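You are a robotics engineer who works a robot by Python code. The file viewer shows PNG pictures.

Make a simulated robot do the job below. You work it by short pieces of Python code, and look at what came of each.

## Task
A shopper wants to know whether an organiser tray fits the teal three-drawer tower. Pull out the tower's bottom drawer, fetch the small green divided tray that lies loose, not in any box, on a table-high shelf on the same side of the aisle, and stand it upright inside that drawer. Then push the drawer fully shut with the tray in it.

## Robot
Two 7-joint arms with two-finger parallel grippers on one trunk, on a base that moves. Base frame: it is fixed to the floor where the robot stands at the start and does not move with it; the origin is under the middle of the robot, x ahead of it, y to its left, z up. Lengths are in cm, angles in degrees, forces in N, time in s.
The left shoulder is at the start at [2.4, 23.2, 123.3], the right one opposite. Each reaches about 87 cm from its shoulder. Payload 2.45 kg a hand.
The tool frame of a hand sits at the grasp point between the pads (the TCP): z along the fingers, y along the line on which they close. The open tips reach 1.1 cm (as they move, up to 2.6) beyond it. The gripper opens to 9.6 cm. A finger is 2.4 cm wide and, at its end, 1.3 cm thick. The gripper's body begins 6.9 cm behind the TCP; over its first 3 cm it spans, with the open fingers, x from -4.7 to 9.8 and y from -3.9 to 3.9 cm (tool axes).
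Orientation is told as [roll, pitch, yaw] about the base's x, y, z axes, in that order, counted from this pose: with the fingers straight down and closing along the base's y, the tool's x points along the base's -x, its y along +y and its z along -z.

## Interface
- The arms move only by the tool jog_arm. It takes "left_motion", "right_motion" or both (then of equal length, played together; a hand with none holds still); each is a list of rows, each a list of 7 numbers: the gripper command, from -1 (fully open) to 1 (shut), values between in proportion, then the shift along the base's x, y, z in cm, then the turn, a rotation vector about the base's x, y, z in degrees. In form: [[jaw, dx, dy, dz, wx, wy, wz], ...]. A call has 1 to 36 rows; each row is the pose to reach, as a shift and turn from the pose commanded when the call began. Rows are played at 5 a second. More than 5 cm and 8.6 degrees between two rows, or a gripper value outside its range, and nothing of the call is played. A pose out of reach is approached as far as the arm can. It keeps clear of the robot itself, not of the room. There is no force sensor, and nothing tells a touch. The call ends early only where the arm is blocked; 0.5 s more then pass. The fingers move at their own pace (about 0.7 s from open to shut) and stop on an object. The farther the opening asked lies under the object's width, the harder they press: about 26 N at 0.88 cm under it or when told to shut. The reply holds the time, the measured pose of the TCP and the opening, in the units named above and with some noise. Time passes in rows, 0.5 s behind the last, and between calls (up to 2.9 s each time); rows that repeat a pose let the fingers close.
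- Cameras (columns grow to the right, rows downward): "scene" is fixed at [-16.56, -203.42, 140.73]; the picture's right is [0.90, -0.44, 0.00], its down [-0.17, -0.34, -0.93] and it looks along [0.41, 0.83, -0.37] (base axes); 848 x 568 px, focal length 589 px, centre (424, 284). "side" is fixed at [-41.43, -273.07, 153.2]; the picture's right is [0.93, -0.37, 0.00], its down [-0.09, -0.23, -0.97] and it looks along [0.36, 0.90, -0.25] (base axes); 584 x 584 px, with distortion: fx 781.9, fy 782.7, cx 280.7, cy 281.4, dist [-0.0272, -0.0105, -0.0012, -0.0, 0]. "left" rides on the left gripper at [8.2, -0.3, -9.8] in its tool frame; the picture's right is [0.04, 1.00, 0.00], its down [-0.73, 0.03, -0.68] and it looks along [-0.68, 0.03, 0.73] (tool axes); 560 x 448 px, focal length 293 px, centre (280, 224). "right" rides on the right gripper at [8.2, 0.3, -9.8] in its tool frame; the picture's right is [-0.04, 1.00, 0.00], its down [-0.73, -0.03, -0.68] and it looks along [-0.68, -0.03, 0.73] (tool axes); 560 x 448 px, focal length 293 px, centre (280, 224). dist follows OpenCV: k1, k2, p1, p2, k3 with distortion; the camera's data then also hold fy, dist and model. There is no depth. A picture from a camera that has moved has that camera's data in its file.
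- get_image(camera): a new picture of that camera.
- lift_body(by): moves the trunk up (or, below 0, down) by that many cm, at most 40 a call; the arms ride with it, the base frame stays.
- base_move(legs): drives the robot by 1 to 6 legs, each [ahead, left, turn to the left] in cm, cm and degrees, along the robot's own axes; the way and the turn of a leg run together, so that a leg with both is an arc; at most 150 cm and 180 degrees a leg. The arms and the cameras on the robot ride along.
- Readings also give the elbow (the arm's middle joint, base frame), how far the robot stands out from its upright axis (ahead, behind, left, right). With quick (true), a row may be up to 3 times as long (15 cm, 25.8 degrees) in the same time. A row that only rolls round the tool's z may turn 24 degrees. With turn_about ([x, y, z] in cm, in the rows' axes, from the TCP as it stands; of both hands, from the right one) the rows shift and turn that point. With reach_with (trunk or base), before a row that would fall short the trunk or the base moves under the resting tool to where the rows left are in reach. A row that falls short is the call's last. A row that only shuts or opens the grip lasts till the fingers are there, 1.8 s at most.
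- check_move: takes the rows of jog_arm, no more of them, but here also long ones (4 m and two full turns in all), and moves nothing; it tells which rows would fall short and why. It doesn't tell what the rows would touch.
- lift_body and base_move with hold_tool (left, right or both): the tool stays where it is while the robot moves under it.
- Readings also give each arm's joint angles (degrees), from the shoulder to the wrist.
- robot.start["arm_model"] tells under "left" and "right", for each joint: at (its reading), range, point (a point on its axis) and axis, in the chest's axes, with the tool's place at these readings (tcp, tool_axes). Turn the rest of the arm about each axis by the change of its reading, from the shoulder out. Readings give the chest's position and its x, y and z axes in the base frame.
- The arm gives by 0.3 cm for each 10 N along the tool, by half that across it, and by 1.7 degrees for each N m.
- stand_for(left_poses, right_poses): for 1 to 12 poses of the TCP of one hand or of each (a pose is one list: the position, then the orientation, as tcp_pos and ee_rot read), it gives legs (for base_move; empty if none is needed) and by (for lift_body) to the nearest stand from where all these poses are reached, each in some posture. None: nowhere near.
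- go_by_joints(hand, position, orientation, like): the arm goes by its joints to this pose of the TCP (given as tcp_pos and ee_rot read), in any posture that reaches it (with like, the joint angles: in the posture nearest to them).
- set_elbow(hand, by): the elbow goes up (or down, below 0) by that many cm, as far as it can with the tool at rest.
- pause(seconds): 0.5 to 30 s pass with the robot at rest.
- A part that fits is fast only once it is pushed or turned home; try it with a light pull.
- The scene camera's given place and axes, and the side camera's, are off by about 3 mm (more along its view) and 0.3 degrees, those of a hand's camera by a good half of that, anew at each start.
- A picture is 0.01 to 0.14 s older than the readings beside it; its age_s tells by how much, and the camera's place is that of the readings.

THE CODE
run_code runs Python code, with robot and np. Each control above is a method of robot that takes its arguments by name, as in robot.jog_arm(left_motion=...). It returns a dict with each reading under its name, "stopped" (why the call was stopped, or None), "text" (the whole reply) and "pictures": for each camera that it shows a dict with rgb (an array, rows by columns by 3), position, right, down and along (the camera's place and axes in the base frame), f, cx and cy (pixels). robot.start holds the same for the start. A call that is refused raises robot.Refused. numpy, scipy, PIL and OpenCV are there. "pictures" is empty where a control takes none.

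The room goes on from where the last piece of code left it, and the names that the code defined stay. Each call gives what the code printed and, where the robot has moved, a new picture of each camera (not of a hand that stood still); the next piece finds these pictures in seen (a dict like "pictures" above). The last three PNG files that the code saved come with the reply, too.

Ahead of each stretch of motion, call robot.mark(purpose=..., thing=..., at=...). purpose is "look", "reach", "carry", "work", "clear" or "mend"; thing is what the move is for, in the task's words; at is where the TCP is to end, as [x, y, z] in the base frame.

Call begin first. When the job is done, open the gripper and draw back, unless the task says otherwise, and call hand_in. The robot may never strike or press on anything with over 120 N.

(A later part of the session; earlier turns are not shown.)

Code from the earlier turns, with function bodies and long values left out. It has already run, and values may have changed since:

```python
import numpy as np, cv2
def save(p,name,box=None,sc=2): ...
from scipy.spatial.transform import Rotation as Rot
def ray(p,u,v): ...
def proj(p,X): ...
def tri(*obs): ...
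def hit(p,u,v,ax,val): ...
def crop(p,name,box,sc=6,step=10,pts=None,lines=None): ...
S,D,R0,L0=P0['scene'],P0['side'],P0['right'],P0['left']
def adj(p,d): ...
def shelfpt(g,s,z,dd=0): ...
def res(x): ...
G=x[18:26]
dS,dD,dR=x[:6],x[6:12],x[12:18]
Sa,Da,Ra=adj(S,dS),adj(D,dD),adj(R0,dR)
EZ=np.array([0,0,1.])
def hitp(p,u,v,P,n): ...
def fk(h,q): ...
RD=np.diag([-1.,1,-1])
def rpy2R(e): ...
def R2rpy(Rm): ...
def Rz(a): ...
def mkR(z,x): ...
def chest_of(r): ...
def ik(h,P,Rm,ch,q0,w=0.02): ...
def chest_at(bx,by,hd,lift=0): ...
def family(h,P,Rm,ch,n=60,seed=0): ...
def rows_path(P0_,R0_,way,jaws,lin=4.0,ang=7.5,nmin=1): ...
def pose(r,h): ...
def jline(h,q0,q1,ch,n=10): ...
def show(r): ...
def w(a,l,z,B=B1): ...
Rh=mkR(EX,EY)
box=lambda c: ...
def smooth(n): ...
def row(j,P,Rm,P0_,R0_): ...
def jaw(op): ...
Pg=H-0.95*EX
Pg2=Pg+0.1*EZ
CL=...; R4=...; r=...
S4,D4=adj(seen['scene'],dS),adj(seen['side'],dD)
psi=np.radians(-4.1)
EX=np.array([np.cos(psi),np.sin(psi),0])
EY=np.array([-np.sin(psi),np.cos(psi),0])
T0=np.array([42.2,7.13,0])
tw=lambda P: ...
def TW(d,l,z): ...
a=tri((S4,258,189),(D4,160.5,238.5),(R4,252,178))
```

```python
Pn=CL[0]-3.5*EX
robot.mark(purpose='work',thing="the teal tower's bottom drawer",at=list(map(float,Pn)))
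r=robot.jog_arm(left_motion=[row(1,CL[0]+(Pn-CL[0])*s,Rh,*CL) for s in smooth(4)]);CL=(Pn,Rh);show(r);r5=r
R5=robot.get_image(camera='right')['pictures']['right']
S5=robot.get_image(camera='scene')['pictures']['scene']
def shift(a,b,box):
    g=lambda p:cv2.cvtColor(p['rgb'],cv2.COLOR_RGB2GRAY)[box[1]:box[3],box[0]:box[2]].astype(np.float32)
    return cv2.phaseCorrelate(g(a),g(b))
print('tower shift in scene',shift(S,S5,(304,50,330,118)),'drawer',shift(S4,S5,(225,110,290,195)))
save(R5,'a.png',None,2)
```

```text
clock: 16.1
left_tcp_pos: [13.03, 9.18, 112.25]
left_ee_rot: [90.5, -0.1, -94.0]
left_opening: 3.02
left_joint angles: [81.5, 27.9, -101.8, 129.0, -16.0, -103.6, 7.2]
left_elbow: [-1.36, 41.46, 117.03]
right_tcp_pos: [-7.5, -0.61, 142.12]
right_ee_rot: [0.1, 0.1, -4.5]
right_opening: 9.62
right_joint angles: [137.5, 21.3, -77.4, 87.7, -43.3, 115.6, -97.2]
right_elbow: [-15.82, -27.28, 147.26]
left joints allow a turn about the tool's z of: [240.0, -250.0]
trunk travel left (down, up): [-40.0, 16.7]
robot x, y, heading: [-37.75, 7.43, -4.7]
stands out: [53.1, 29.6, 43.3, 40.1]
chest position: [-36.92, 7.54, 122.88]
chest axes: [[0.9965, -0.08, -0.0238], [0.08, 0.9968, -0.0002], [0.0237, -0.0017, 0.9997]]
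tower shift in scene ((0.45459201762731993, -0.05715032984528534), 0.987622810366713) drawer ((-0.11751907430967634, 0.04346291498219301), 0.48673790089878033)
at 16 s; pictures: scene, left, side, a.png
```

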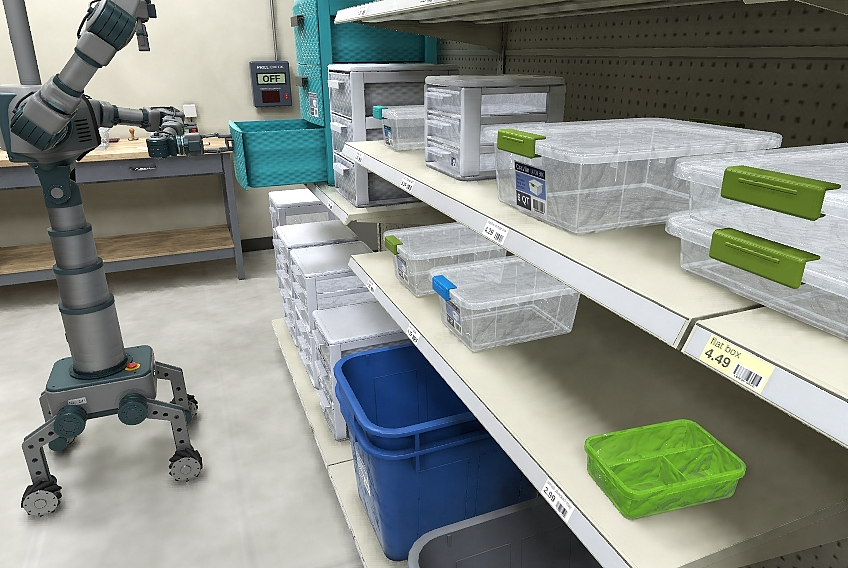

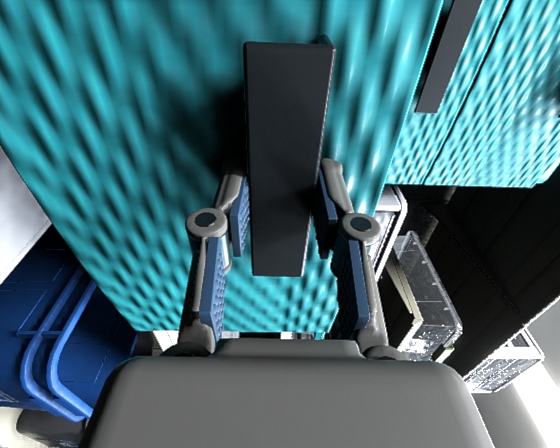

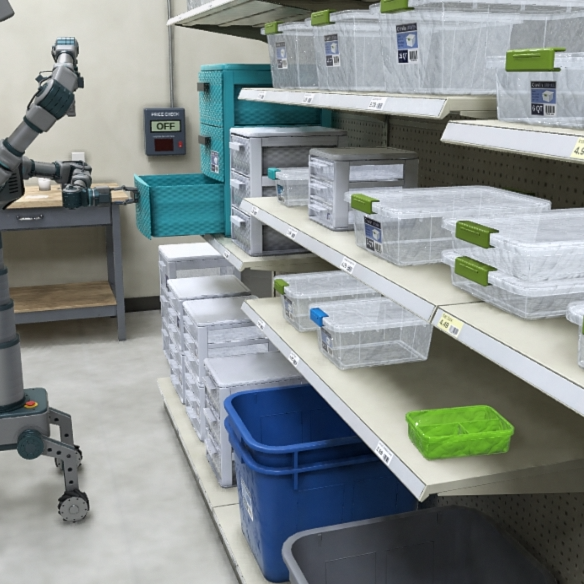

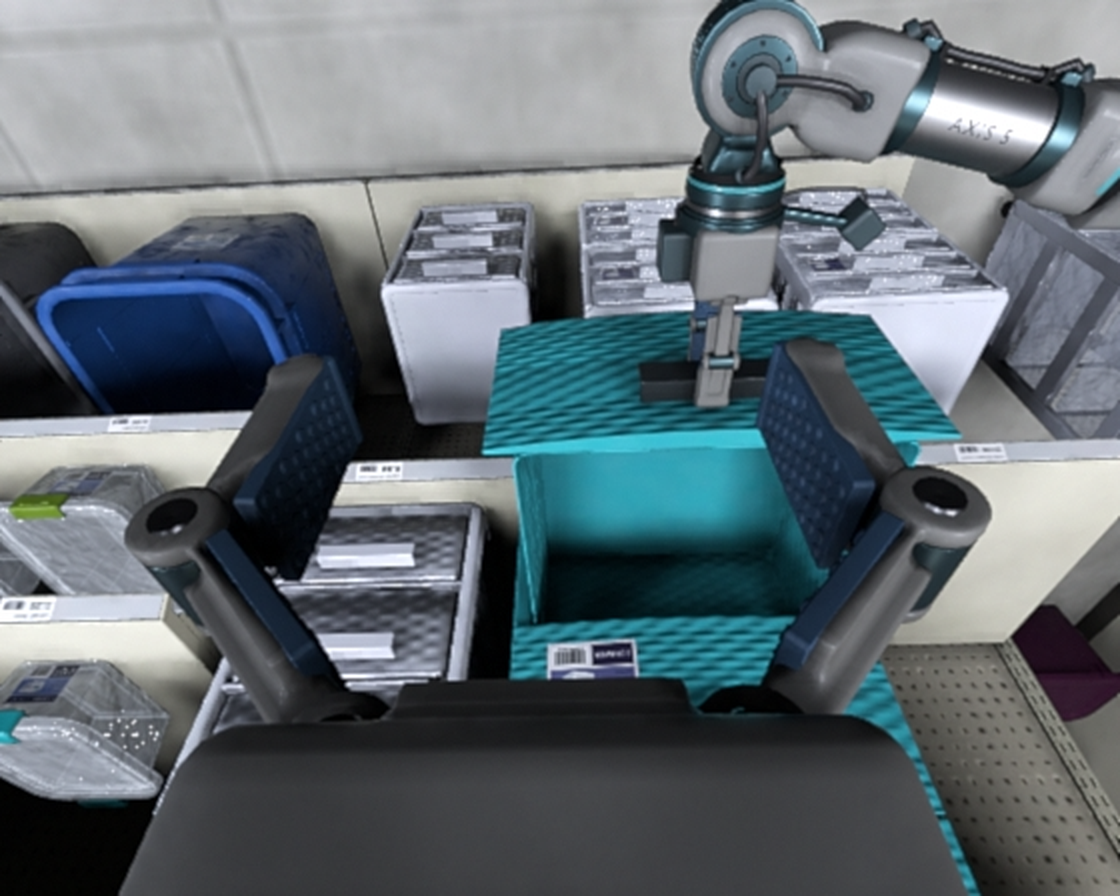

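```python
from scipy.interpolate import CubicSpline
def bez(ctrl,s):
    c=[np.array(p,float) for p in ctrl]
    while len(c)>1: c=[a+(b-a)*s for a,b in zip(c[:-1],c[1:])]
    return c[0]
def bez_pts(ctrl,n):
    ss=np.linspace(0,1,400);P=np.array([bez(ctrl,s) for s in ss]);L=np.r_[0,np.cumsum(np.linalg.norm(np.diff(P,axis=0),axis=1))]
    t=np.arange(1,n+1)/n;u=0.45*t+0.55*t*t*(3-2*t)
    return [bez(ctrl,np.interp(k*L[-1],L,ss)) for k in u],u
def slerp(Ra,Rb,s): return Rot.from_rotvec(s*Rot.from_matrix(Rb@Ra.T).as_rotvec()).as_matrix()@Ra
def steps(rw):
    a=np.array([[0]*7]+rw,float);d=np.linalg.norm(np.diff(a[:,1:4],axis=0),axis=1)
    Rs=Rot.from_rotvec(np.radians(a[:,4:]));an=np.degrees((Rs[1:]*Rs[:-1].inv()).magnitude())
    return len(rw),d.max().round(2),an.max().round(2)
Prest=w(37.5,16,98)
pts,u=bez_pts([CL[0],CL[0]-11*EX,w(38,10,106),Prest],9)
rw=[row(jaw(5.6),CL[0],Rh,*CL)]*2+[row(jaw(5.6),p,Rh,*CL) for p in pts]
print(steps(rw));t=robot.check_move(left_motion=rw)['text'];print(t)
if t.startswith('every'):
    robot.mark(purpose='clear',thing="the teal tower's bottom drawer handle",at=list(map(float,Prest)))
    r=robot.jog_arm(left_motion=rw);CL=(Prest,Rh);show(r);r6=r
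```

```text
(11, np.float64(3.54), np.float64(0.0))
every row is in reach
clock: 19.8
left_tcp_pos: [0.79, 20.76, 98.08]
left_ee_rot: [89.9, 0.1, -94.1]
left_opening: 5.57
left_joint angles: [42.4, 48.9, -102.8, 137.6, -57.9, -96.6, 6.0]
left_elbow: [-16.02, 52.75, 104.03]
right_tcp_pos: [-7.45, -0.61, 142.21]
right_ee_rot: [0.1, 0.1, -4.5]
right_opening: 9.62
right_joint angles: [137.1, 21.4, -77.5, 88.2, -43.6, 115.3, -97.2]
right_elbow: [-15.81, -27.2, 147.91]
left joints allow a turn about the tool's z of: [190.0, -180.0]
trunk travel left (down, up): [-40.0, 16.7]
robot x, y, heading: [-37.75, 7.43, -4.7]
stands out: [39.8, 29.7, 54.3, 40.1]
chest position: [-37.04, 7.66, 123.1]
chest axes: [[0.9966, -0.08, -0.0214], [0.08, 0.9968, -0.001], [0.0214, -0.0007, 0.9998]]
at 20 s; pictures: scene, left, side
```

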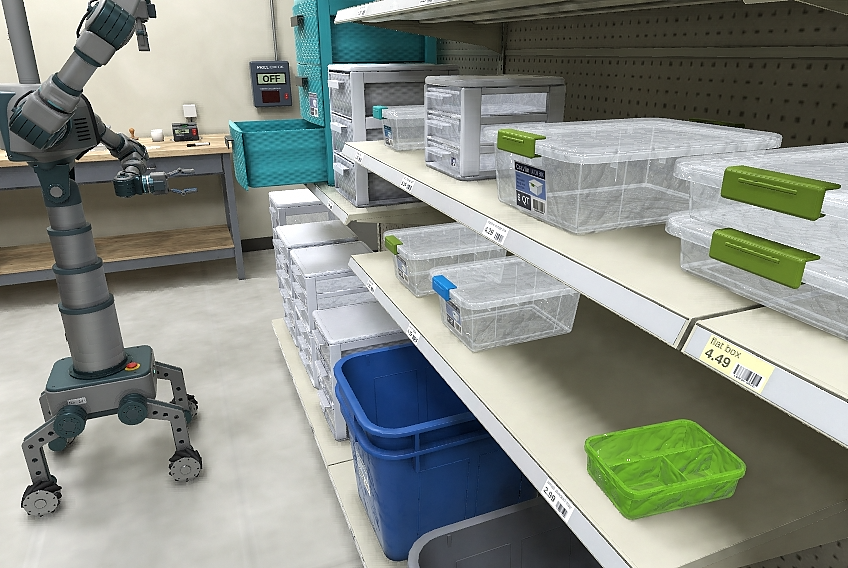

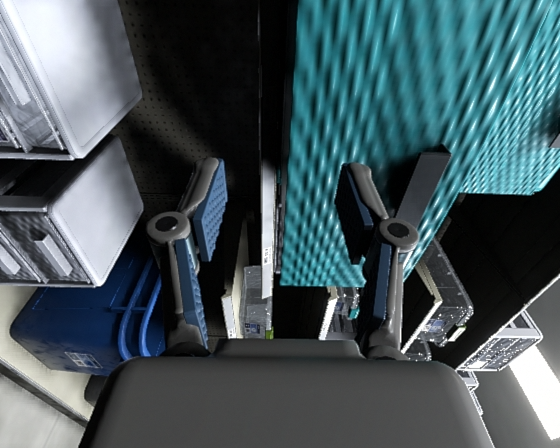

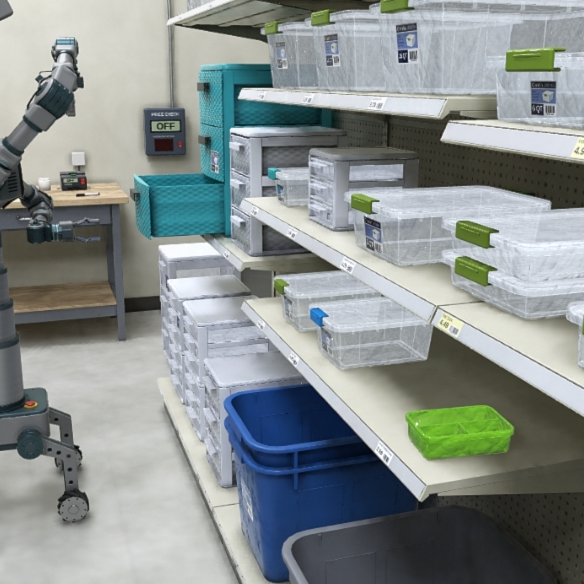

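```python
def leg_to(r,bx,by,hd=None):
    x,y,h=r['robot x, y, heading'];d=Rz(-h)@np.array([bx-x,by-y,0]);return [float(d[0]),float(d[1]),0.0 if hd is None else float(hd-h)]
lg=leg_to(r6,-23,-139.5);print(lg)
robot.mark(purpose='reach',thing='the small green divided tray',at=[36.2,-159.3,89.7])
r=robot.base_move(legs=[lg]);show(r);r7=r
```

```text
[26.739626528577954, -145.22733824288102, 0.0]
clock: 27.4
left_tcp_pos: [14.74, -126.23, 98.01]
left_ee_rot: [89.9, 0.1, -95.4]
left_opening: 5.57
left_joint angles: [42.4, 48.9, -102.9, 137.6, -57.9, -96.6, 6.0]
left_elbow: [-0.93, -93.51, 104.47]
right_tcp_pos: [6.01, -147.26, 142.31]
right_ee_rot: [-0.1, 0.1, -5.8]
right_opening: 9.62
right_joint angles: [137.1, 21.4, -77.5, 88.2, -43.6, 115.3, -97.2]
right_elbow: [-2.65, -173.78, 147.63]
trunk travel left (down, up): [-40.0, 16.7]
robot x, y, heading: [-24.27, -138.66, -5.8]
stands out: [39.8, 30.6, 54.3, 40.0]
chest position: [-23.34, -138.6, 123.1]
chest axes: [[0.9947, -0.1002, -0.0215], [0.1002, 0.995, -0.0011], [0.0215, -0.001, 0.9998]]
at 27 s; pictures: scene, right, left, side
```

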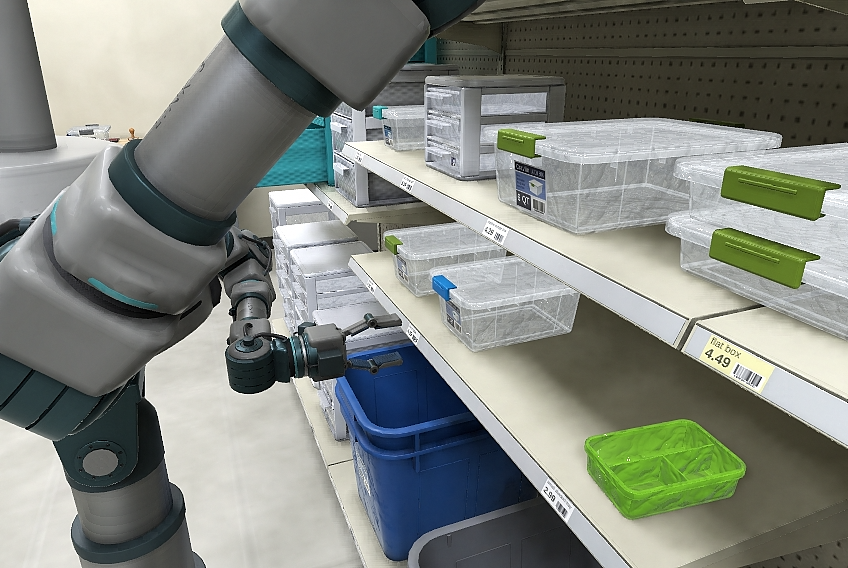

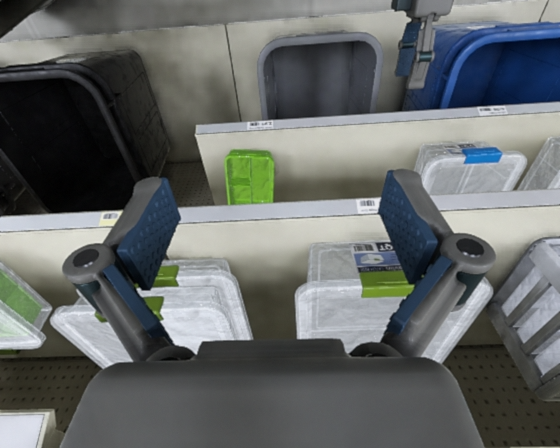

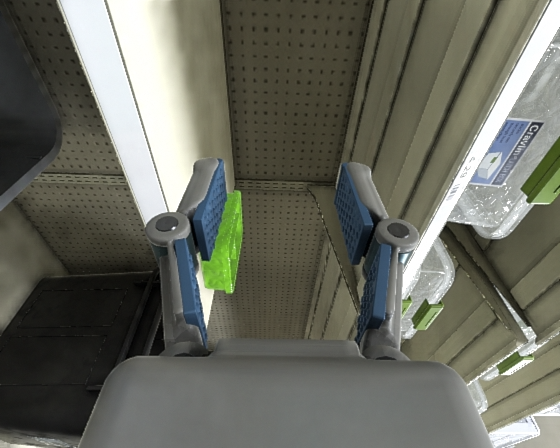

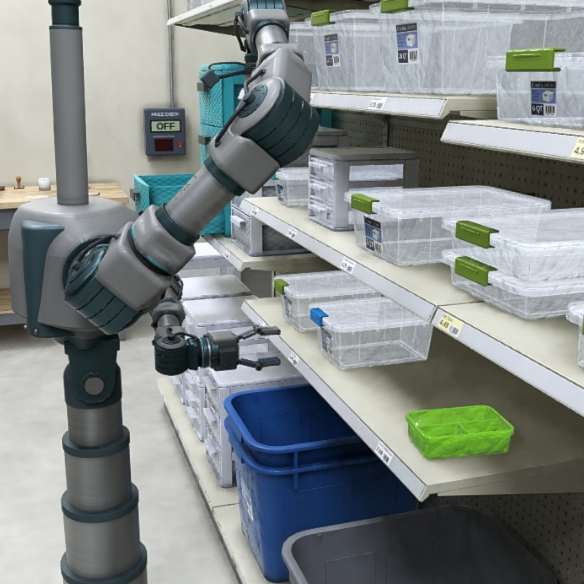

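```python
R7,L7=seen['right'],seen['left']
Tt=np.array([40.1,-160,90.5]);ya=np.radians(-10.5);ux=np.array([np.cos(ya),np.sin(ya),0]);uy=np.array([-np.sin(ya),np.cos(ya),0])
def tray_lines(c,yaw,L=17.8,W=12,h=5):
    ya=np.radians(yaw);ux=np.array([np.cos(ya),np.sin(ya),0]);uy=np.array([-np.sin(ya),np.cos(ya),0])
    top=[c+a*L/2*ux+b*W/2*uy for a,b in[(-1,-1),(1,-1),(1,1),(-1,1),(-1,-1)]]
    return [top,[c-L/2*ux,c+L/2*ux],[c,c-W/2*uy]]
edge=lambda z,dd=0:[shelfpt(G,s_,z,dd) for s_ in np.linspace(-40,-121.4,10)]
ls=tray_lines(Tt,-10.5)+[edge(85.47),edge(117.55),edge(114.2,-1.3)]
crop(R7,'a.png',(185,110,305,230),9,lines=ls)
crop(L7,'b.png',(190,175,290,305),8,lines=ls)
crop(L7,'c.png',(0,0,560,448),2,40,lines=ls)
```

```text
at 27 s; pictures: a.png, b.png, c.png
```

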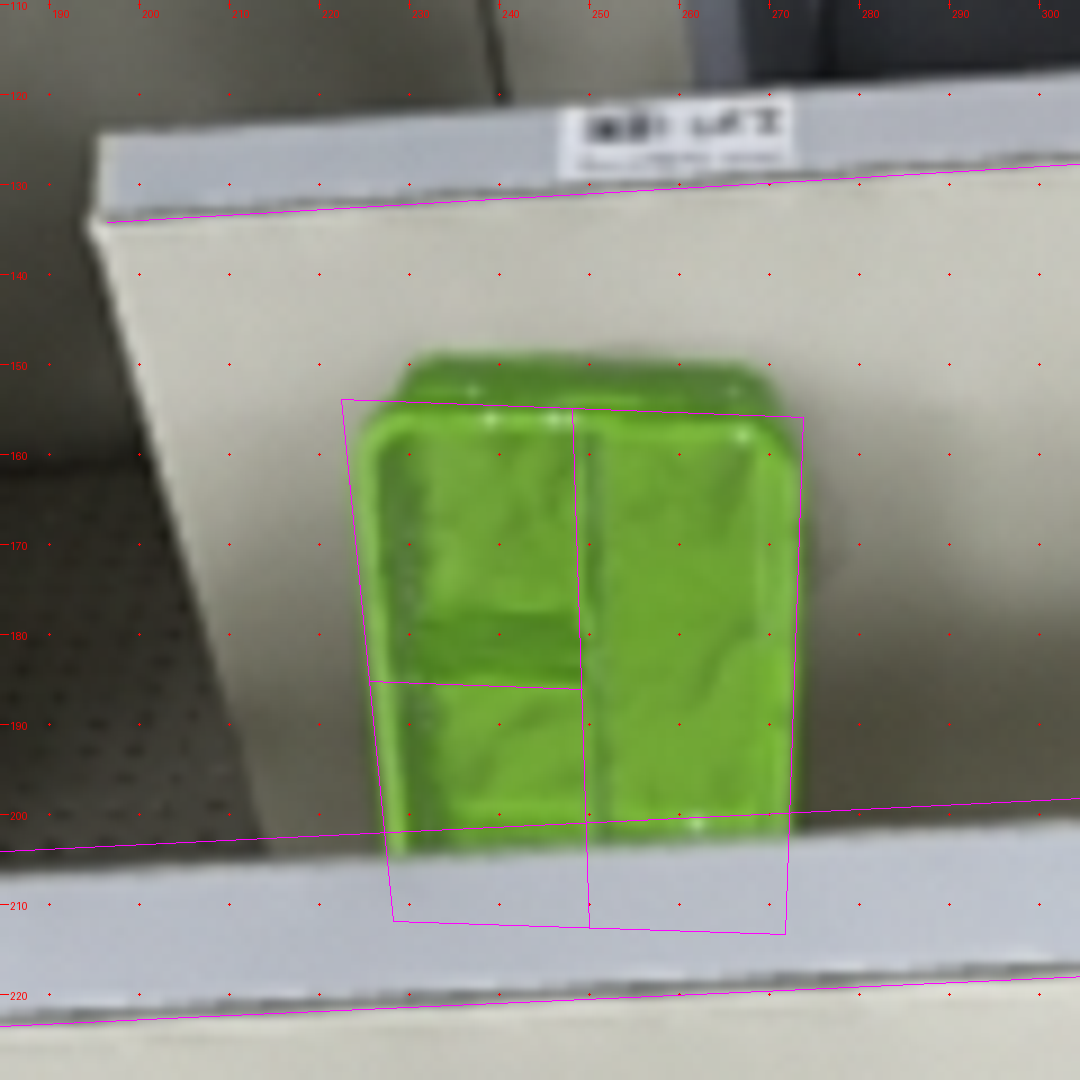

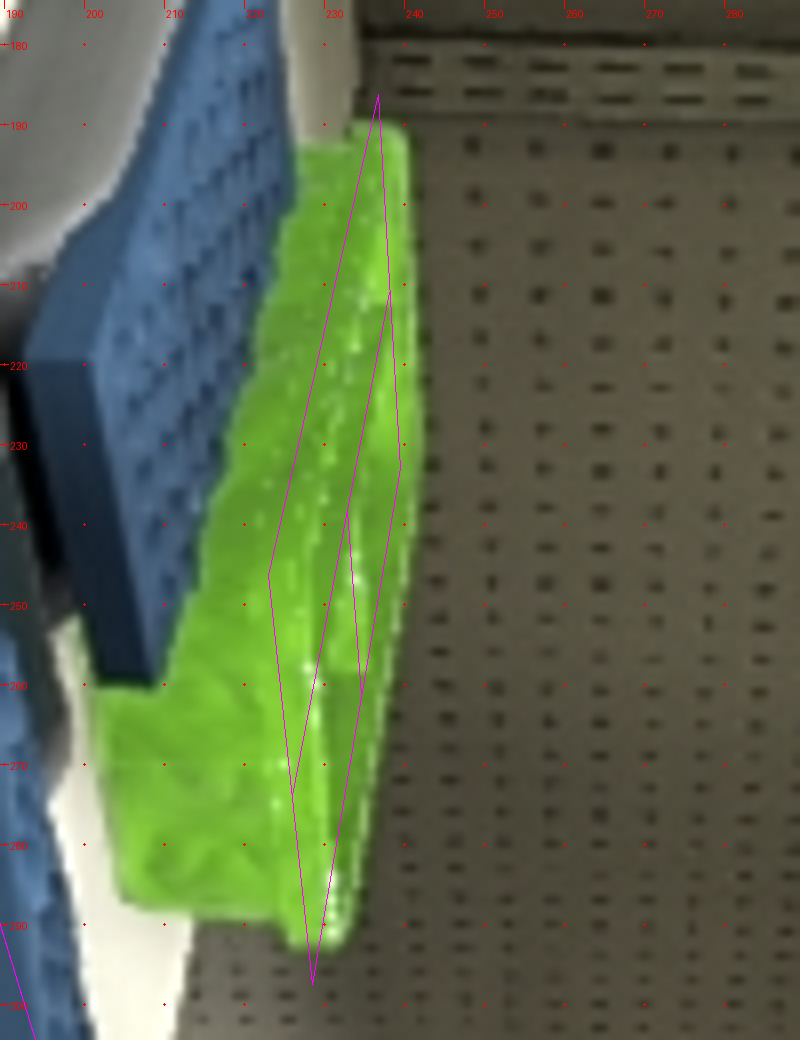

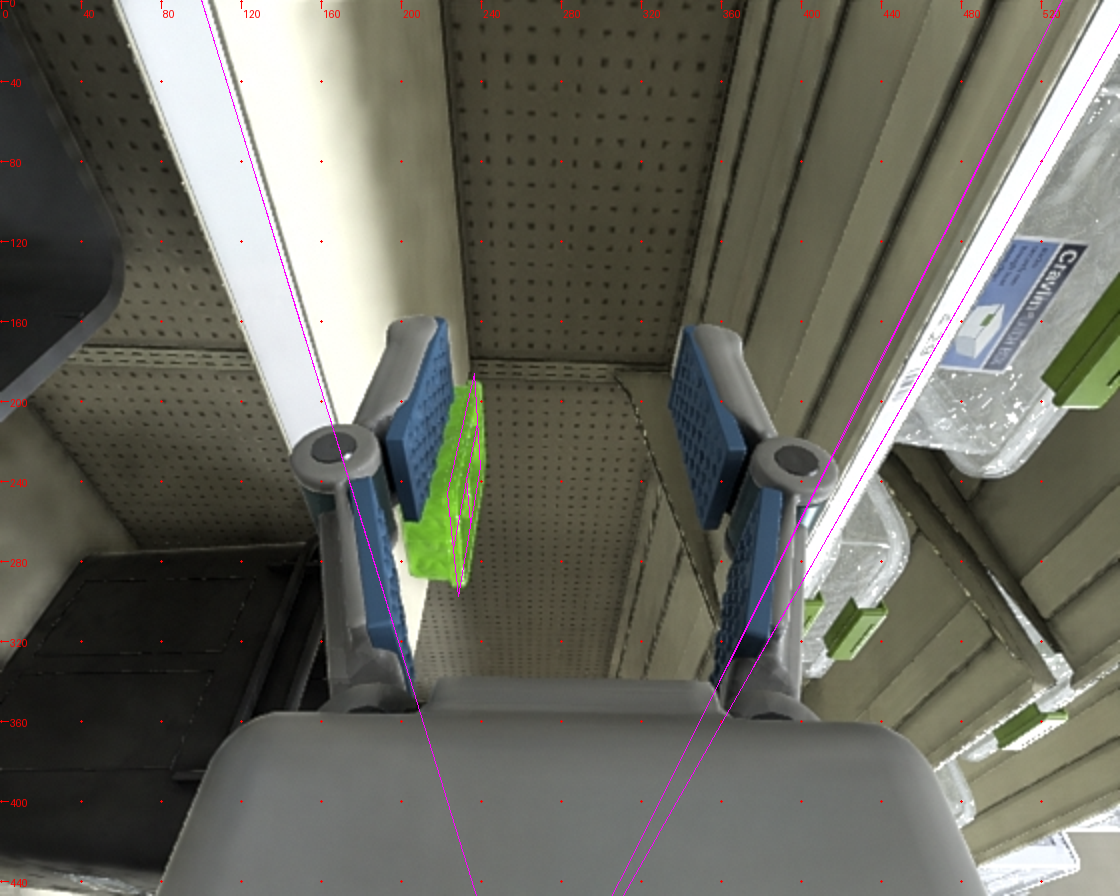

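```python
print('T',tri((Sa,662,455),(Da,458,422),(R7,249,185.3)))
print('div front',tri((Sa,606.5,466.5),(R7,248.7,157.5)))
print('cross end',tri((Sa,687.5,481),(R7,229,184.5)))
def handpts():
    P=[]
    def bx(x0,x1,y0,y1,z0,z1,n=4):
        for x in np.linspace(x0,x1,n):
            for y in np.linspace(y0,y1,3):
                for z in np.linspace(z0,z1,n):P.append([x,y,z])
    bx(-1.2,1.2,-2.8,2.8,-2,2.6);bx(-1.6,1.6,-4.5,4.5,-6.9,-2);bx(-2.9,2.9,-3.9,3.9,-13,-6.9);bx(-4.7,-2.9,-2,2,-11.5,-7.4)
    bx(-3.1,3.1,-3.1,3.1,-17,-13);bx(3,11.2,-1.5,1.5,-13,-9.5);bx(7.5,10.2,-1.5,1.5,-10,-8.5)
    return np.array(P)
HP=handpts()
def armpts(h,q,ch):
    p,R_,pts,ax=fk(h,q);c,C=ch;pts=pts@C.T+c;ax=ax@C.T;out=[]
    def cyl(a,b,rad,n=6):
        d=(b-a)/np.linalg.norm(b-a);e=np.cross(d,[0.3,0.2,1]);e/=np.linalg.norm(e);f=np.cross(d,e)
        for t in np.linspace(0,1,n):
            for an in np.linspace(0,2*np.pi,12,endpoint=False): out.append(a+(b-a)*t+rad*(np.cos(an)*e+np.sin(an)*f))
    cyl(pts[5]-4.3*ax[5],pts[5]+4.3*ax[5],3.6,3);cyl(pts[5],pts[4],3.6,12);cyl(pts[4],pts[3],4.8,5);cyl(pts[3]-5.5*ax[3],pts[3]+5.5*ax[3],5.5,3)
    return np.array(out),pts
def d_rect(d,z,d0,d1,z0,z1):
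    dx=np.maximum(np.maximum(d0-d,d-d1),0);dz=np.maximum(np.maximum(z0-z,z-z1),0);return np.hypot(dx,dz)
ps=np.radians(G[2]);SX=np.array([np.cos(ps),np.sin(ps),0]);S0=np.array([G[0],G[1],0])
def clr_shelf(X):
    d=(X-S0)@SX;z=X[:,2]
    return min(d_rect(d,z,-1.1,60,114.3,117.6).min(),d_rect(d,z,1.5,60,117,180).min(),d_rect(d,z,-1.1,60,144,149).min()).round(1),d_rect(d,z,-1.1,60,82,85.6).min().round(1)
def Rtool(th,yaw):
    t=np.radians(th);return Rz(yaw)@mkR([np.sin(t),0,-np.cos(t)],[1,0,0])
Tt=np.array([40.05,-159.95,90.7]);TY=-10.5
Pgr=Tt-3.9*ux;Pgr[2]=89.95
Plook=Pgr-5.5*ux;Plook[2]=95.2
PR,RR=pose(r7,'right');ch7=chest_of(r7)
yaw0=r7['right_ee_rot'][2]
N=30
pts,u=bez_pts([PR,PR+np.array([2,-8,-22]),Plook-24*ux+[0,0,0.5],Plook-15*ux+[0,0,0],Plook],N)
path=[]
for k,p in enumerate(pts):
    t=min(1,(k+1)/(N-3));s=0.75*t+0.25*t*t*(3-2*t)
    yw=yaw0+(TY-180-yaw0)*s;th=42*min(1,(k+1)/(N-3))**1.0
    Rm=Rz(TY)@Rot.from_euler('y',-th,degrees=True).as_matrix()@Rz(yw-TY)@RD
    path.append((p,Rm))
print(np.abs(path[-1][1]-Rtool(42,TY)).max())
rw=[row(jaw(9.6-(9.6-3.2)*min(1,(k+1)/20)),p,Rm,PR,RR) for k,(p,Rm) in enumerate(path)]
print(steps(rw),robot.check_move(right_motion=rw)['text'])
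q=np.array(r7['right_joint angles'])
for p,Rm in path+[(Pgr,Rtool(35,TY))]:
    q,e,_=ik('right',p,Rm,ch7,q);A,jp=armpts('right',q,ch7)
    print(p.round(0),q.round(0),round(e,1),'elb',jp[3].round(0),'hand',clr_shelf(HP@Rm.T+p),'arm',clr_shelf(A))
```

```text
T (array([  40.11, -160.05,   90.35]), [[0.1, 0.6], [-0.6, 0.1], [0.0, 0.5]])
div front (array([  32.05, -158.39,   90.37]), [[0.3, -0.2], [0.0, -0.2]])
cross end (array([  39.06, -165.04,   90.3 ]), [[-0.2, 0.1], [-0.0, 0.1]])
1.1102230246251565e-16
(30, np.float64(2.67), np.float64(7.85)) right hand would fall short: row 27, 28, 29, 30 (row 27: joint 7 at its end (1 is at the shoulder); short by 0.5 cm and 97.0 degrees; another posture of the arm reaches the last pose; with reach_with the robot looks for a place from which the rows are in reach)
[   6. -148.  141.] [137.  22. -79.  90. -45. 113. -93.] 0.0 elb [  -3. -174.  147.] hand (np.float64(16.7), np.float64(56.7)) arm (np.float64(19.7), np.float64(60.6))
[   6. -148.  140.] [138.  24. -81.  94. -46. 111. -87.] 0.0 elb [  -3. -175.  147.] hand (np.float64(16.6), np.float64(55.5)) arm (np.float64(19.7), np.float64(60.7))
[   6. -148.  139.] [138.  26. -82.  97. -47. 108. -82.] 0.0 elb [  -4. -176.  147.] hand (np.float64(16.6), np.float64(54.1)) arm (np.float64(19.5), np.float64(60.7))
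[   6. -149.  137.] [139.  27. -84. 101. -48. 105. -75.] 0.0 elb [  -4. -177.  147.] hand (np.float64(16.7), np.float64(52.5)) arm (np.float64(19.3), np.float64(60.8))
[   7. -149.  135.] [139.  29. -86. 105. -49. 102. -69.] 0.0 elb [  -5. -178.  147.] hand (np.float64(16.8), np.float64(50.8)) arm (np.float64(19.2), np.float64(60.8))
[   7. -150.  133.] [139.  31. -88. 109. -51.  99. -61.] 0.0 elb [  -5. -179.  146.] hand (np.float64(17.1), np.float64(49.0)) arm (np.float64(19.2), np.float64(60.7))
[   7. -150.  131.] [139.  32. -91. 114. -53.  96. -54.] 0.0 elb [  -5. -180.  146.] hand (np.float64(17.6), np.float64(47.0)) arm (np.float64(19.3), np.float64(60.7))
[   7. -151.  129.] [139.  34. -93. 118. -56.  92. -46.] 0.0 elb [  -6. -181.  146.] hand (np.float64(18.1), np.float64(45.0)) arm (np.float64(19.6), np.float64(60.5))
[   7. -151.  127.] [139.  35. -95. 122. -59.  89. -37.] 0.0 elb [  -6. -181.  145.] hand (np.float64(18.1), np.float64(42.8)) arm (np.float64(19.9), np.float64(60.3))
[   7. -152.  125.] [139.  36. -98. 126. -62.  86. -28.] 0.0 elb [  -6. -182.  145.] hand (np.float64(17.0), np.float64(40.6)) arm (np.float64(20.3), np.float64(60.0))
[   8. -152.  122.] [ 139.   36. -101.  130.  -66.   82.  -18.] 0.0 elb [  -6. -182.  144.] hand (np.float64(16.2), np.float64(38.3)) arm (np.float64(20.9), np.float64(57.9))
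[   8. -153.  120.] [ 138.   37. -104.  133.  -71.   79.   -8.] 0.0 elb [  -5. -182.  144.] hand (np.float64(15.7), np.float64(36.0)) arm (np.float64(21.8), np.float64(55.6))
[   8. -153.  117.] [ 136.   37. -107.  136.  -77.   76.    3.] 0.0 elb [  -5. -182.  143.] hand (np.float64(15.4), np.float64(33.6)) arm (np.float64(22.1), np.float64(53.1))
[   8. -153.  114.] [ 134.   36. -110.  139.  -83.   74.   15.] 0.0 elb [  -4. -182.  143.] hand (np.float64(14.9), np.float64(31.2)) arm (np.float64(21.5), np.float64(50.7))
[   9. -154.  112.] [ 132.   35. -113.  141.  -90.   73.   26.] 0.0 elb [  -3. -182.  142.] hand (np.float64(14.5), np.float64(28.7)) arm (np.float64(20.9), np.float64(48.2))
[  10. -154.  109.] [ 128.   35. -116.  142.  -98.   72.   38.] 0.0 elb [  -1. -182.  140.] hand (np.float64(14.0), np.float64(26.3)) arm (np.float64(20.5), np.float64(45.7))
[  10. -154.  107.] [ 124.   34. -118.  142. -106.   73.   48.] 0.0 elb [  -0. -181.  138.] hand (np.float64(13.9), np.float64(23.8)) arm (np.float64(20.2), np.float64(43.2))
[  11. -155.  104.] [ 120.   33. -120.  142. -113.   74.   58.] 0.0 elb [   1. -181.  136.] hand (np.float64(13.0), np.float64(21.3)) arm (np.float64(19.3), np.float64(40.8))
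[  12. -155.  102.] [ 115.   33. -122.  140. -120.   75.   66.] 0.0 elb [   2. -181.  134.] hand (np.float64(11.3), np.float64(18.9)) arm (np.float64(18.2), np.float64(38.3))
[  14. -155.  100.] [ 111.   33. -123.  138. -125.   75.   73.] 0.0 elb [   3. -182.  132.] hand (np.float64(9.6), np.float64(16.5)) arm (np.float64(17.9), np.float64(35.9))
[  16. -155.   98.] [ 107.   34. -123.  135. -130.   75.   79.] 0.0 elb [   3. -182.  130.] hand (np.float64(8.0), np.float64(14.2)) arm (np.float64(16.7), np.float64(33.7))
[  18. -156.   97.] [ 104.   34. -123.  132. -134.   74.   84.] 0.0 elb [   3. -182.  128.] hand (np.float64(6.5), np.float64(12.0)) arm (np.float64(15.2), np.float64(31.7))
[  20. -156.   96.] [ 102.   34. -122.  128. -136.   74.   89.] 0.0 elb [   4. -182.  127.] hand (np.float64(5.3), np.float64(10.0)) arm (np.float64(13.7), np.float64(29.8))
[  22. -157.   96.] [ 100.   35. -121.  125. -138.   73.   93.] 0.0 elb [   4. -182.  126.] hand (np.float64(4.0), np.float64(8.4)) arm (np.float64(12.2), np.float64(28.3))
[  24. -157.   95.] [  98.   35. -120.  121. -140.   72.   97.] 0.0 elb [   4. -182.  125.] hand (np.float64(3.0), np.float64(7.2)) arm (np.float64(10.8), np.float64(26.8))
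[  25. -157.   95.] [  96.   35. -118.  119. -142.   71.  100.] 0.0 elb [   4. -182.  124.] hand (np.float64(2.2), np.float64(6.8)) arm (np.float64(9.6), np.float64(25.4))
[  27. -158.   95.] [  95.   35. -117.  116. -144.   71.  104.] 0.0 elb [   4. -182.  124.] hand (np.float64(1.9), np.float64(6.9)) arm (np.float64(8.6), np.float64(24.2))
[  29. -158.   95.] [  95.   34. -117.  113. -143.   69.  103.] 0.0 elb [   4. -182.  124.] hand (np.float64(1.9), np.float64(6.9)) arm (np.float64(7.3), np.float64(23.4))
[  30. -158.   95.] [  95.   34. -117.  110. -142.   67.  101.] 0.0 elb [   4. -182.  124.] hand (np.float64(1.9), np.float64(6.9)) arm (np.float64(6.2), np.float64(22.7))
[  31. -158.   95.] [  95.   33. -117.  108. -141.   66.  100.] 0.0 elb [   4. -182.  124.] hand (np.float64(1.9), np.float64(6.9)) arm (np.float64(5.3), np.float64(22.2))
[  36. -159.   90.] [  90.   28. -116.   88. -130.   55.   87.] 0.0 elb [   6. -179.  121.] hand (np.float64(7.3), np.float64(1.5)) arm (np.float64(2.2), np.float64(16.3))
at 27 s; pictures: scene, side
```

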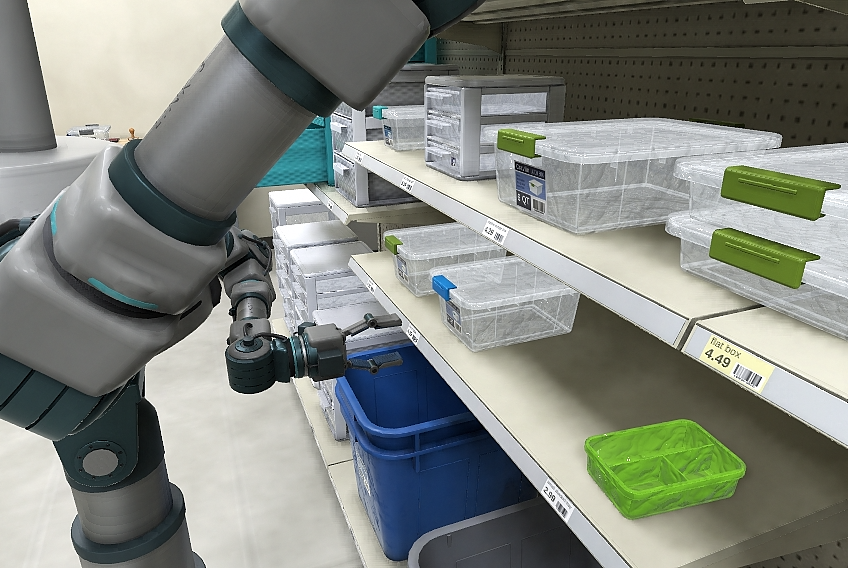

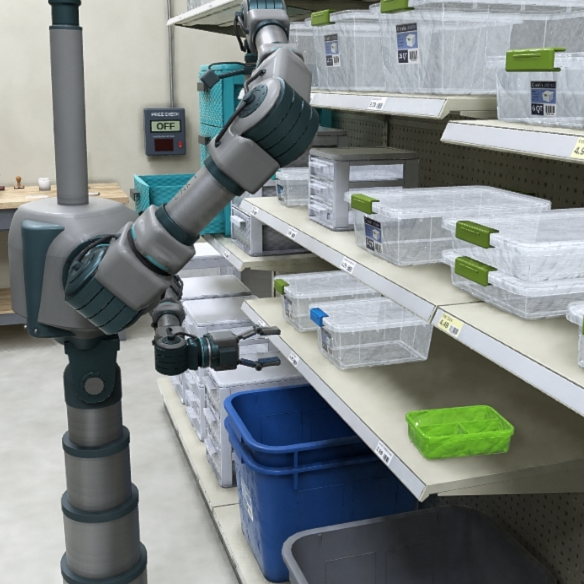

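```python
def unwrap(rw):
    prev=np.zeros(3)
    for r_ in rw:
        v=np.array(r_[4:]);n=np.linalg.norm(v)
        if n>1e-6:
            alt=v/n*(n-360)
            if np.linalg.norm(alt-prev)<np.linalg.norm(v-prev): v=alt
        r_[4:]=list(map(float,v));prev=v
    return rw
Tt=np.array([40.1,-160.0,90.45])
Pgr=Tt-3.9*ux;Pgr[2]=89.85
Plook=Pgr-6*ux;Plook[2]=94.7
N=28
pts,u=bez_pts([PR,PR+np.array([10,-8,-16]),Plook-19*ux+[0,0,1],Plook-14*ux+[0,0,-1],Plook],N)
path=[]
for k,p in enumerate(pts):
    t=min(1,(k+1)/(N-2));s=0.8*t+0.2*t*t*(3-2*t)
    yw=yaw0+(TY-180-yaw0)*s;th=42*t
    path.append((p,Rz(TY)@Rot.from_euler('y',-th,degrees=True).as_matrix()@Rz(yw-TY)@RD))
rw=unwrap([row(jaw(9.6-(9.6-3.2)*min(1,(k+1)/18)),p,Rm,PR,RR) for k,(p,Rm) in enumerate(path)])
t=robot.check_move(right_motion=rw)['text'];print(steps(rw),np.linalg.norm(np.diff(np.array(rw)[:,4:],axis=0),axis=1).max(),t)
q=np.array(r7['right_joint angles'])
for p,Rm in path:
    q,e,_=ik('right',p,Rm,ch7,q);A,jp=armpts('right',q,ch7)
    print(p.round(0),q.round(0),'hand',*clr_shelf(HP@Rm.T+p),'arm',*clr_shelf(A))
```

```text
(28, np.float64(2.77), np.float64(7.98)) 8.015437338052196 every row is in reach
[   7. -148.  141.] [137.  22. -79.  89. -45. 114. -93.] hand 16.2 56.7 arm 19.3 60.6
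[   7. -148.  140.] [138.  24. -81.  92. -47. 111. -88.] hand 15.7 55.4 arm 19.0 60.6
[   8. -149.  139.] [138.  25. -83.  95. -48. 109. -82.] hand 15.2 53.8 arm 18.3 60.5
[   8. -149.  137.] [138.  27. -85.  98. -50. 106. -76.] hand 14.7 52.2 arm 17.6 60.4
[   9. -150.  136.] [138.  28. -87. 101. -52. 103. -70.] hand 14.3 50.3 arm 16.9 60.3
[  10. -150.  134.] [138.  30. -90. 105. -54. 100. -63.] hand 14.2 48.3 arm 16.3 60.1
[  10. -151.  132.] [137.  32. -92. 109. -57.  97. -55.] hand 14.2 46.1 arm 15.9 59.8
[  11. -151.  129.] [137.  33. -95. 112. -59.  93. -47.] hand 14.4 43.9 arm 15.8 59.5
[  11. -152.  127.] [137.  34. -97. 116. -63.  90. -39.] hand 14.3 41.5 arm 15.8 59.1
[  12. -152.  125.] [ 136.   35. -100.  120.  -66.   86.  -30.] hand 12.8 39.0 arm 15.9 58.6
[  12. -153.  122.] [ 135.   36. -103.  123.  -71.   83.  -20.] hand 11.6 36.5 arm 16.3 56.3
[  13. -153.  119.] [ 134.   36. -106.  126.  -76.   80.  -10.] hand 10.9 33.9 arm 17.2 53.7
[  13. -154.  117.] [ 132.   36. -108.  129.  -81.   77.    1.] hand 10.4 31.3 arm 18.5 51.1
[  13. -154.  114.] [ 130.   36. -111.  132.  -87.   75.   12.] hand 10.0 28.7 arm 18.8 48.5
[  14. -154.  111.] [ 127.   36. -114.  133.  -94.   73.   24.] hand 9.6 26.1 arm 18.8 45.8
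[  14. -155.  108.] [ 124.   36. -116.  135. -101.   73.   35.] hand 9.5 23.5 arm 18.1 43.2
[  15. -155.  106.] [ 120.   35. -118.  135. -109.   73.   46.] hand 9.7 20.9 arm 17.0 40.6
[  15. -155.  103.] [ 115.   35. -119.  135. -116.   73.   56.] hand 8.4 18.3 arm 16.3 38.1
[  16. -155.  101.] [ 111.   35. -120.  134. -122.   74.   64.] hand 7.2 15.8 arm 15.6 35.5
[  17. -156.   99.] [ 106.   35. -121.  132. -128.   74.   72.] hand 6.3 13.4 arm 14.8 33.1
[  19. -156.   97.] [ 103.   35. -121.  129. -133.   74.   79.] hand 5.6 10.9 arm 13.8 30.7
[  21. -156.   96.] [  99.   35. -120.  125. -137.   73.   84.] hand 4.7 8.9 arm 12.5 28.7
[  23. -157.   95.] [  97.   35. -119.  122. -139.   72.   89.] hand 3.6 7.1 arm 11.2 27.0
[  25. -157.   95.] [  95.   35. -118.  119. -141.   72.   93.] hand 2.8 6.1 arm 10.0 25.5
[  26. -157.   95.] [  93.   35. -116.  116. -143.   71.   97.] hand 2.5 6.0 arm 9.0 24.2
[  28. -158.   95.] [  92.   35. -115.  114. -144.   70.  102.] hand 2.6 6.2 arm 8.1 23.2
[  29. -158.   95.] [  92.   35. -114.  111. -144.   69.  100.] hand 2.5 6.3 arm 6.9 22.5
[  30. -158.   95.] [  92.   34. -114.  109. -143.   67.   99.] hand 2.4 6.4 arm 6.0 22.0
at 27 s; pictures: scene, side
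```

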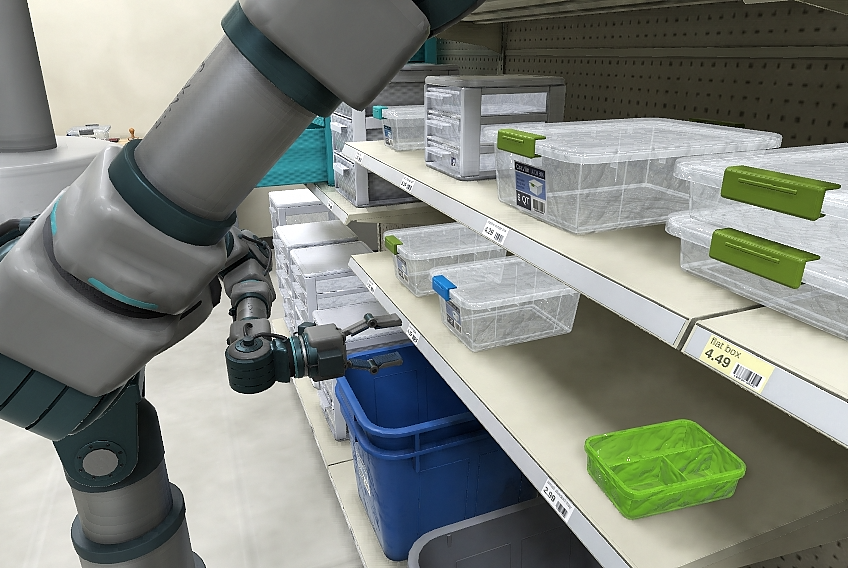

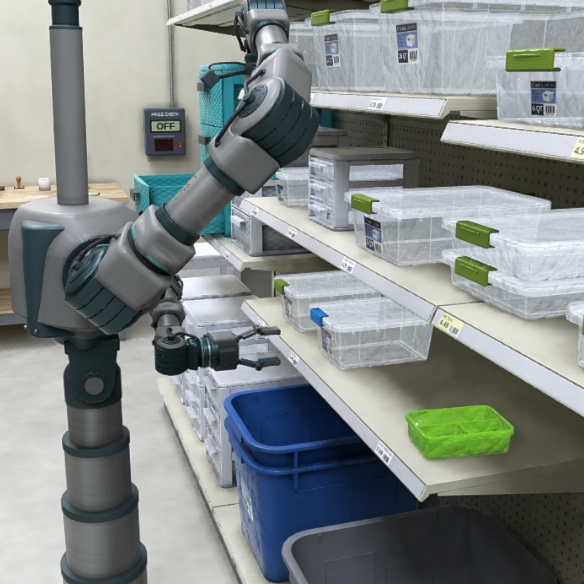

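```python
robot.mark(purpose='reach',thing='the small green divided tray',at=list(map(float,Pgr)))
r=robot.jog_arm(right_motion=rw);show(r);r8=r;CR=(Plook.copy(),path[-1][1])
print(Plook,R2rpy(CR[1]))
R8=robot.get_image(camera='right')['pictures']['right']
crop(R8,'a.png',(130,0,430,300),4,20,lines=tray_lines(Tt,TY,17.3,11.7))
```

```text
clock: 34.1
left_tcp_pos: [14.65, -126.4, 98.15]
left_ee_rot: [89.9, 0.1, -95.3]
left_opening: 5.57
left_joint angles: [42.6, 49.0, -102.7, 138.3, -57.8, -96.8, 5.5]
left_elbow: [-1.25, -93.52, 103.8]
right_tcp_pos: [30.17, -158.29, 94.72]
right_ee_rot: [0.1, 41.8, 169.4]
right_opening: 3.16
right_joint angles: [97.8, 33.1, -120.5, 110.4, -141.2, 64.9, 103.3]
right_elbow: [4.13, -181.18, 124.91]
right joints allow a turn about the tool's z of: [110.0, -290.0]
trunk travel left (down, up): [-40.0, 16.7]
robot x, y, heading: [-24.26, -138.67, -5.7]
stands out: [58.9, 30.6, 54.3, 47.3]
chest position: [-23.32, -138.56, 122.86]
chest axes: [[0.9947, -0.1002, -0.023], [0.1002, 0.995, -0.0004], [0.023, -0.0019, 0.9997]]
[  30.36577642 -158.1958683    94.7       ] [  0.   42.  169.5]
at 34 s; pictures: scene, right, side, a.png
```

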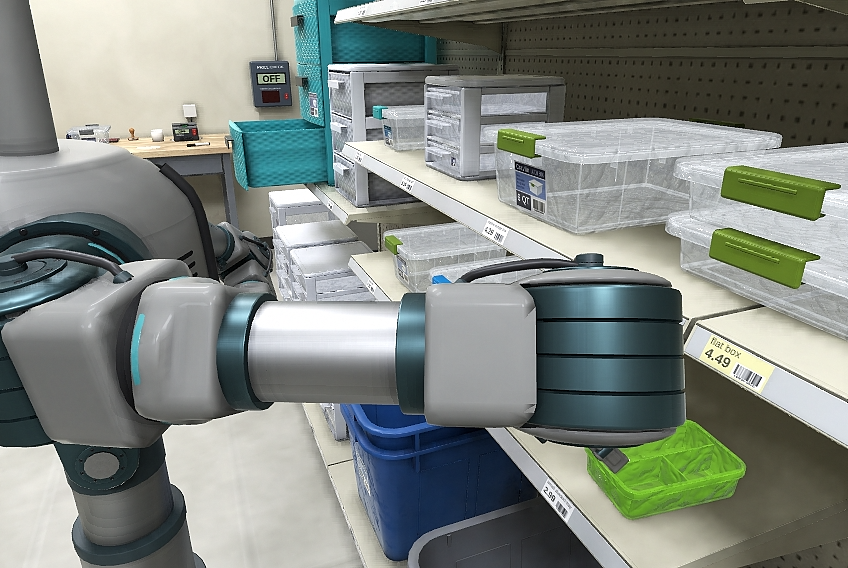

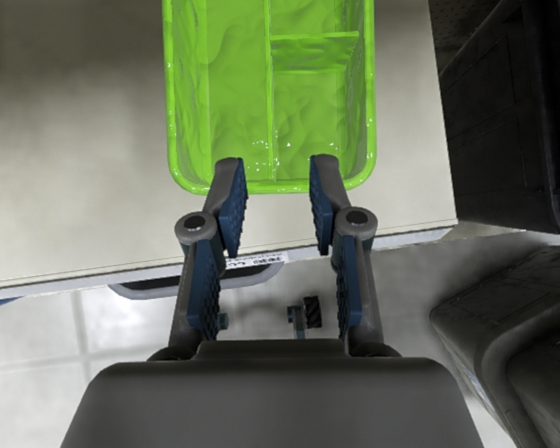

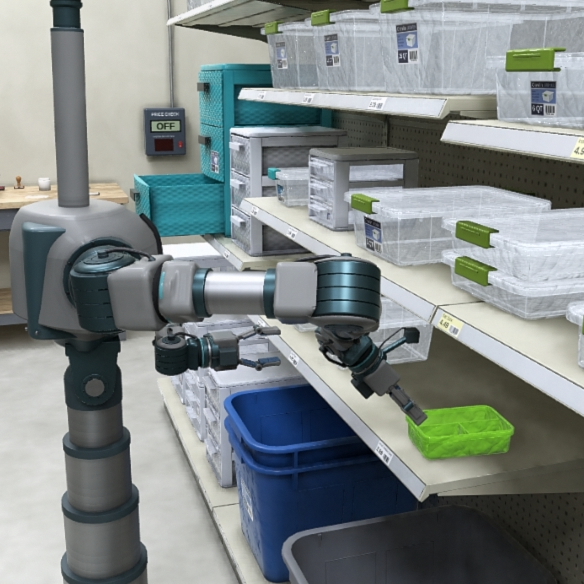

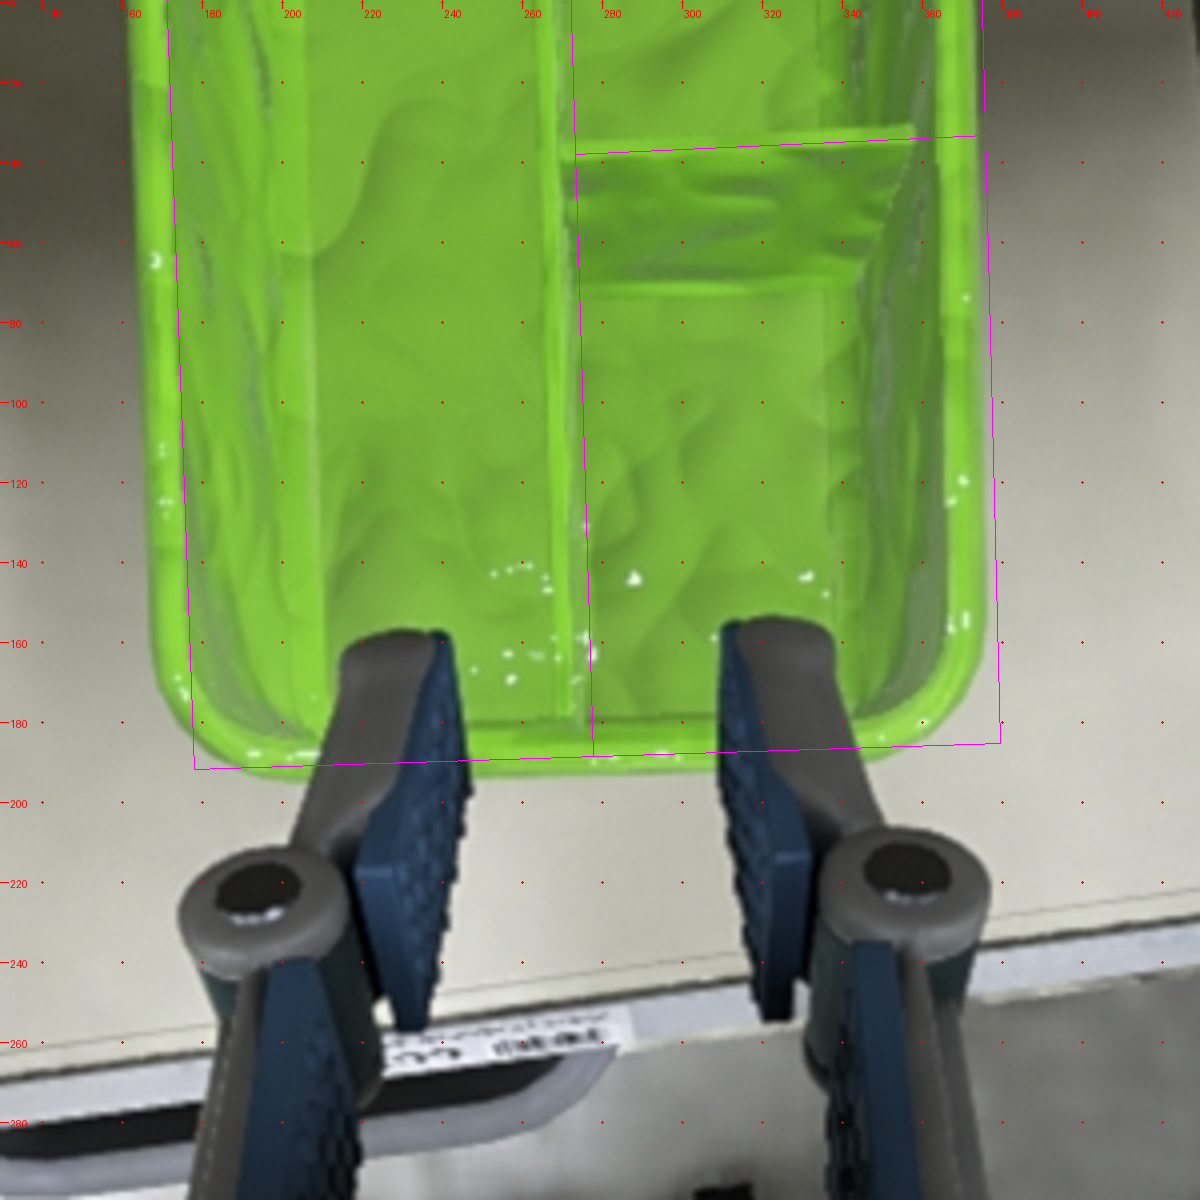

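```python
print('T',tri((Sa,662,455),(Da,458,422),(R7,249,185.3),(R8,267,38)))
print('T',tri((Sa,662,455),(R8,267,38)))
print('cross end',tri((Sa,687.5,481),(R8,358,32.5)))
print('cross floor',tri((R7,240,178),(R8,310,72)), hit(R8,275,72.5,2,85.8),hit(R8,340,70,2,85.8))
for z in(90.3,90.7):
  print(z,'div',hit(R8,266,2,2,z),hit(R8,267,38,2,z),hit(R8,270.5,178,2,z),'rim',hit(R8,164,60,2,z),hit(R8,374.5,55,2,z),hit(R8,275,193,2,z))
print('shelf edge',[np.round((hit(R8,u,v,2,85.55)-S0)@SX,2) for u,v in[(131,269),(280,251),(429,230)]])
Pm,Rm_=pose(r8,'right')
print('tips',proj(R8,[Pm+Rm_@np.array([1.2,y,2.55]) for y in(-1.58,0,1.58)]))
ch8=chest_of(r8)
for th in(33,35,37):
    q,e,_=ik('right',Pgr,Rtool(th,TY),ch8,np.array(r8['right_joint angles']));A,jp=armpts('right',q,ch8)
    print(th,q.round(0),jp[3].round(0),jp[5].round(1),clr_shelf(A))
crop(seen['side'],'a.png',(290,250,530,470),5,20)
```

```text
T (array([  40.24, -159.88,   90.25]), [[-0.2, 0.2], [-0.5, 0.1], [0.8, 0.6], [4.1, 0.4]])
T (array([  40.48, -159.68,   90.04]), [[-0.3, 0.1], [0.1, -0.7]])
cross end (array([  39.44, -164.87,   90.09]), [[0.5, -0.3], [-0.4, 1.5]])
cross floor (array([  38.36, -162.01,   89.03]), [[0.5, 0.1], [1.9, 0.4]]) [  40.47 -159.97   85.8 ] [  39.58 -164.63   85.8 ]
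90.3 div [  42.32 -160.03   90.3 ] [  40.29 -159.65   90.3 ] [  32.32 -158.13   90.3 ] rim [  40.42 -153.48   90.3 ] [  37.93 -165.49   90.3 ] [  31.4 -158.2   90.3]
90.7 div [  42.03 -160.     90.7 ] [  40.04 -159.63   90.7 ] [  32.26 -158.14   90.7 ] rim [  40.17 -153.6    90.7 ] [  37.74 -165.33   90.7 ] [  31.37 -158.21   90.7 ]
shelf edge [np.float64(-0.2), np.float64(-0.35), np.float64(-0.27)]
tips [[244.49363315 157.88462737]
 [277.88484064 156.77750207]
 [311.4896106  155.66329585]]
33 [  92.   27. -119.   87. -126.   53.   86.] [   6. -178.  122.] [  25.2 -157.2  107.2] (np.float64(1.8), np.float64(16.6))
35 [  92.   27. -119.   89. -129.   53.   89.] [   6. -178.  122.] [  24.6 -157.1  106.8] (np.float64(2.3), np.float64(16.2))
37 [  92.   27. -120.   90. -133.   53.   92.] [   6. -178.  122.] [  24.  -157.   106.4] (np.float64(2.9), np.float64(15.9))
at 34 s; pictures: a.png
```

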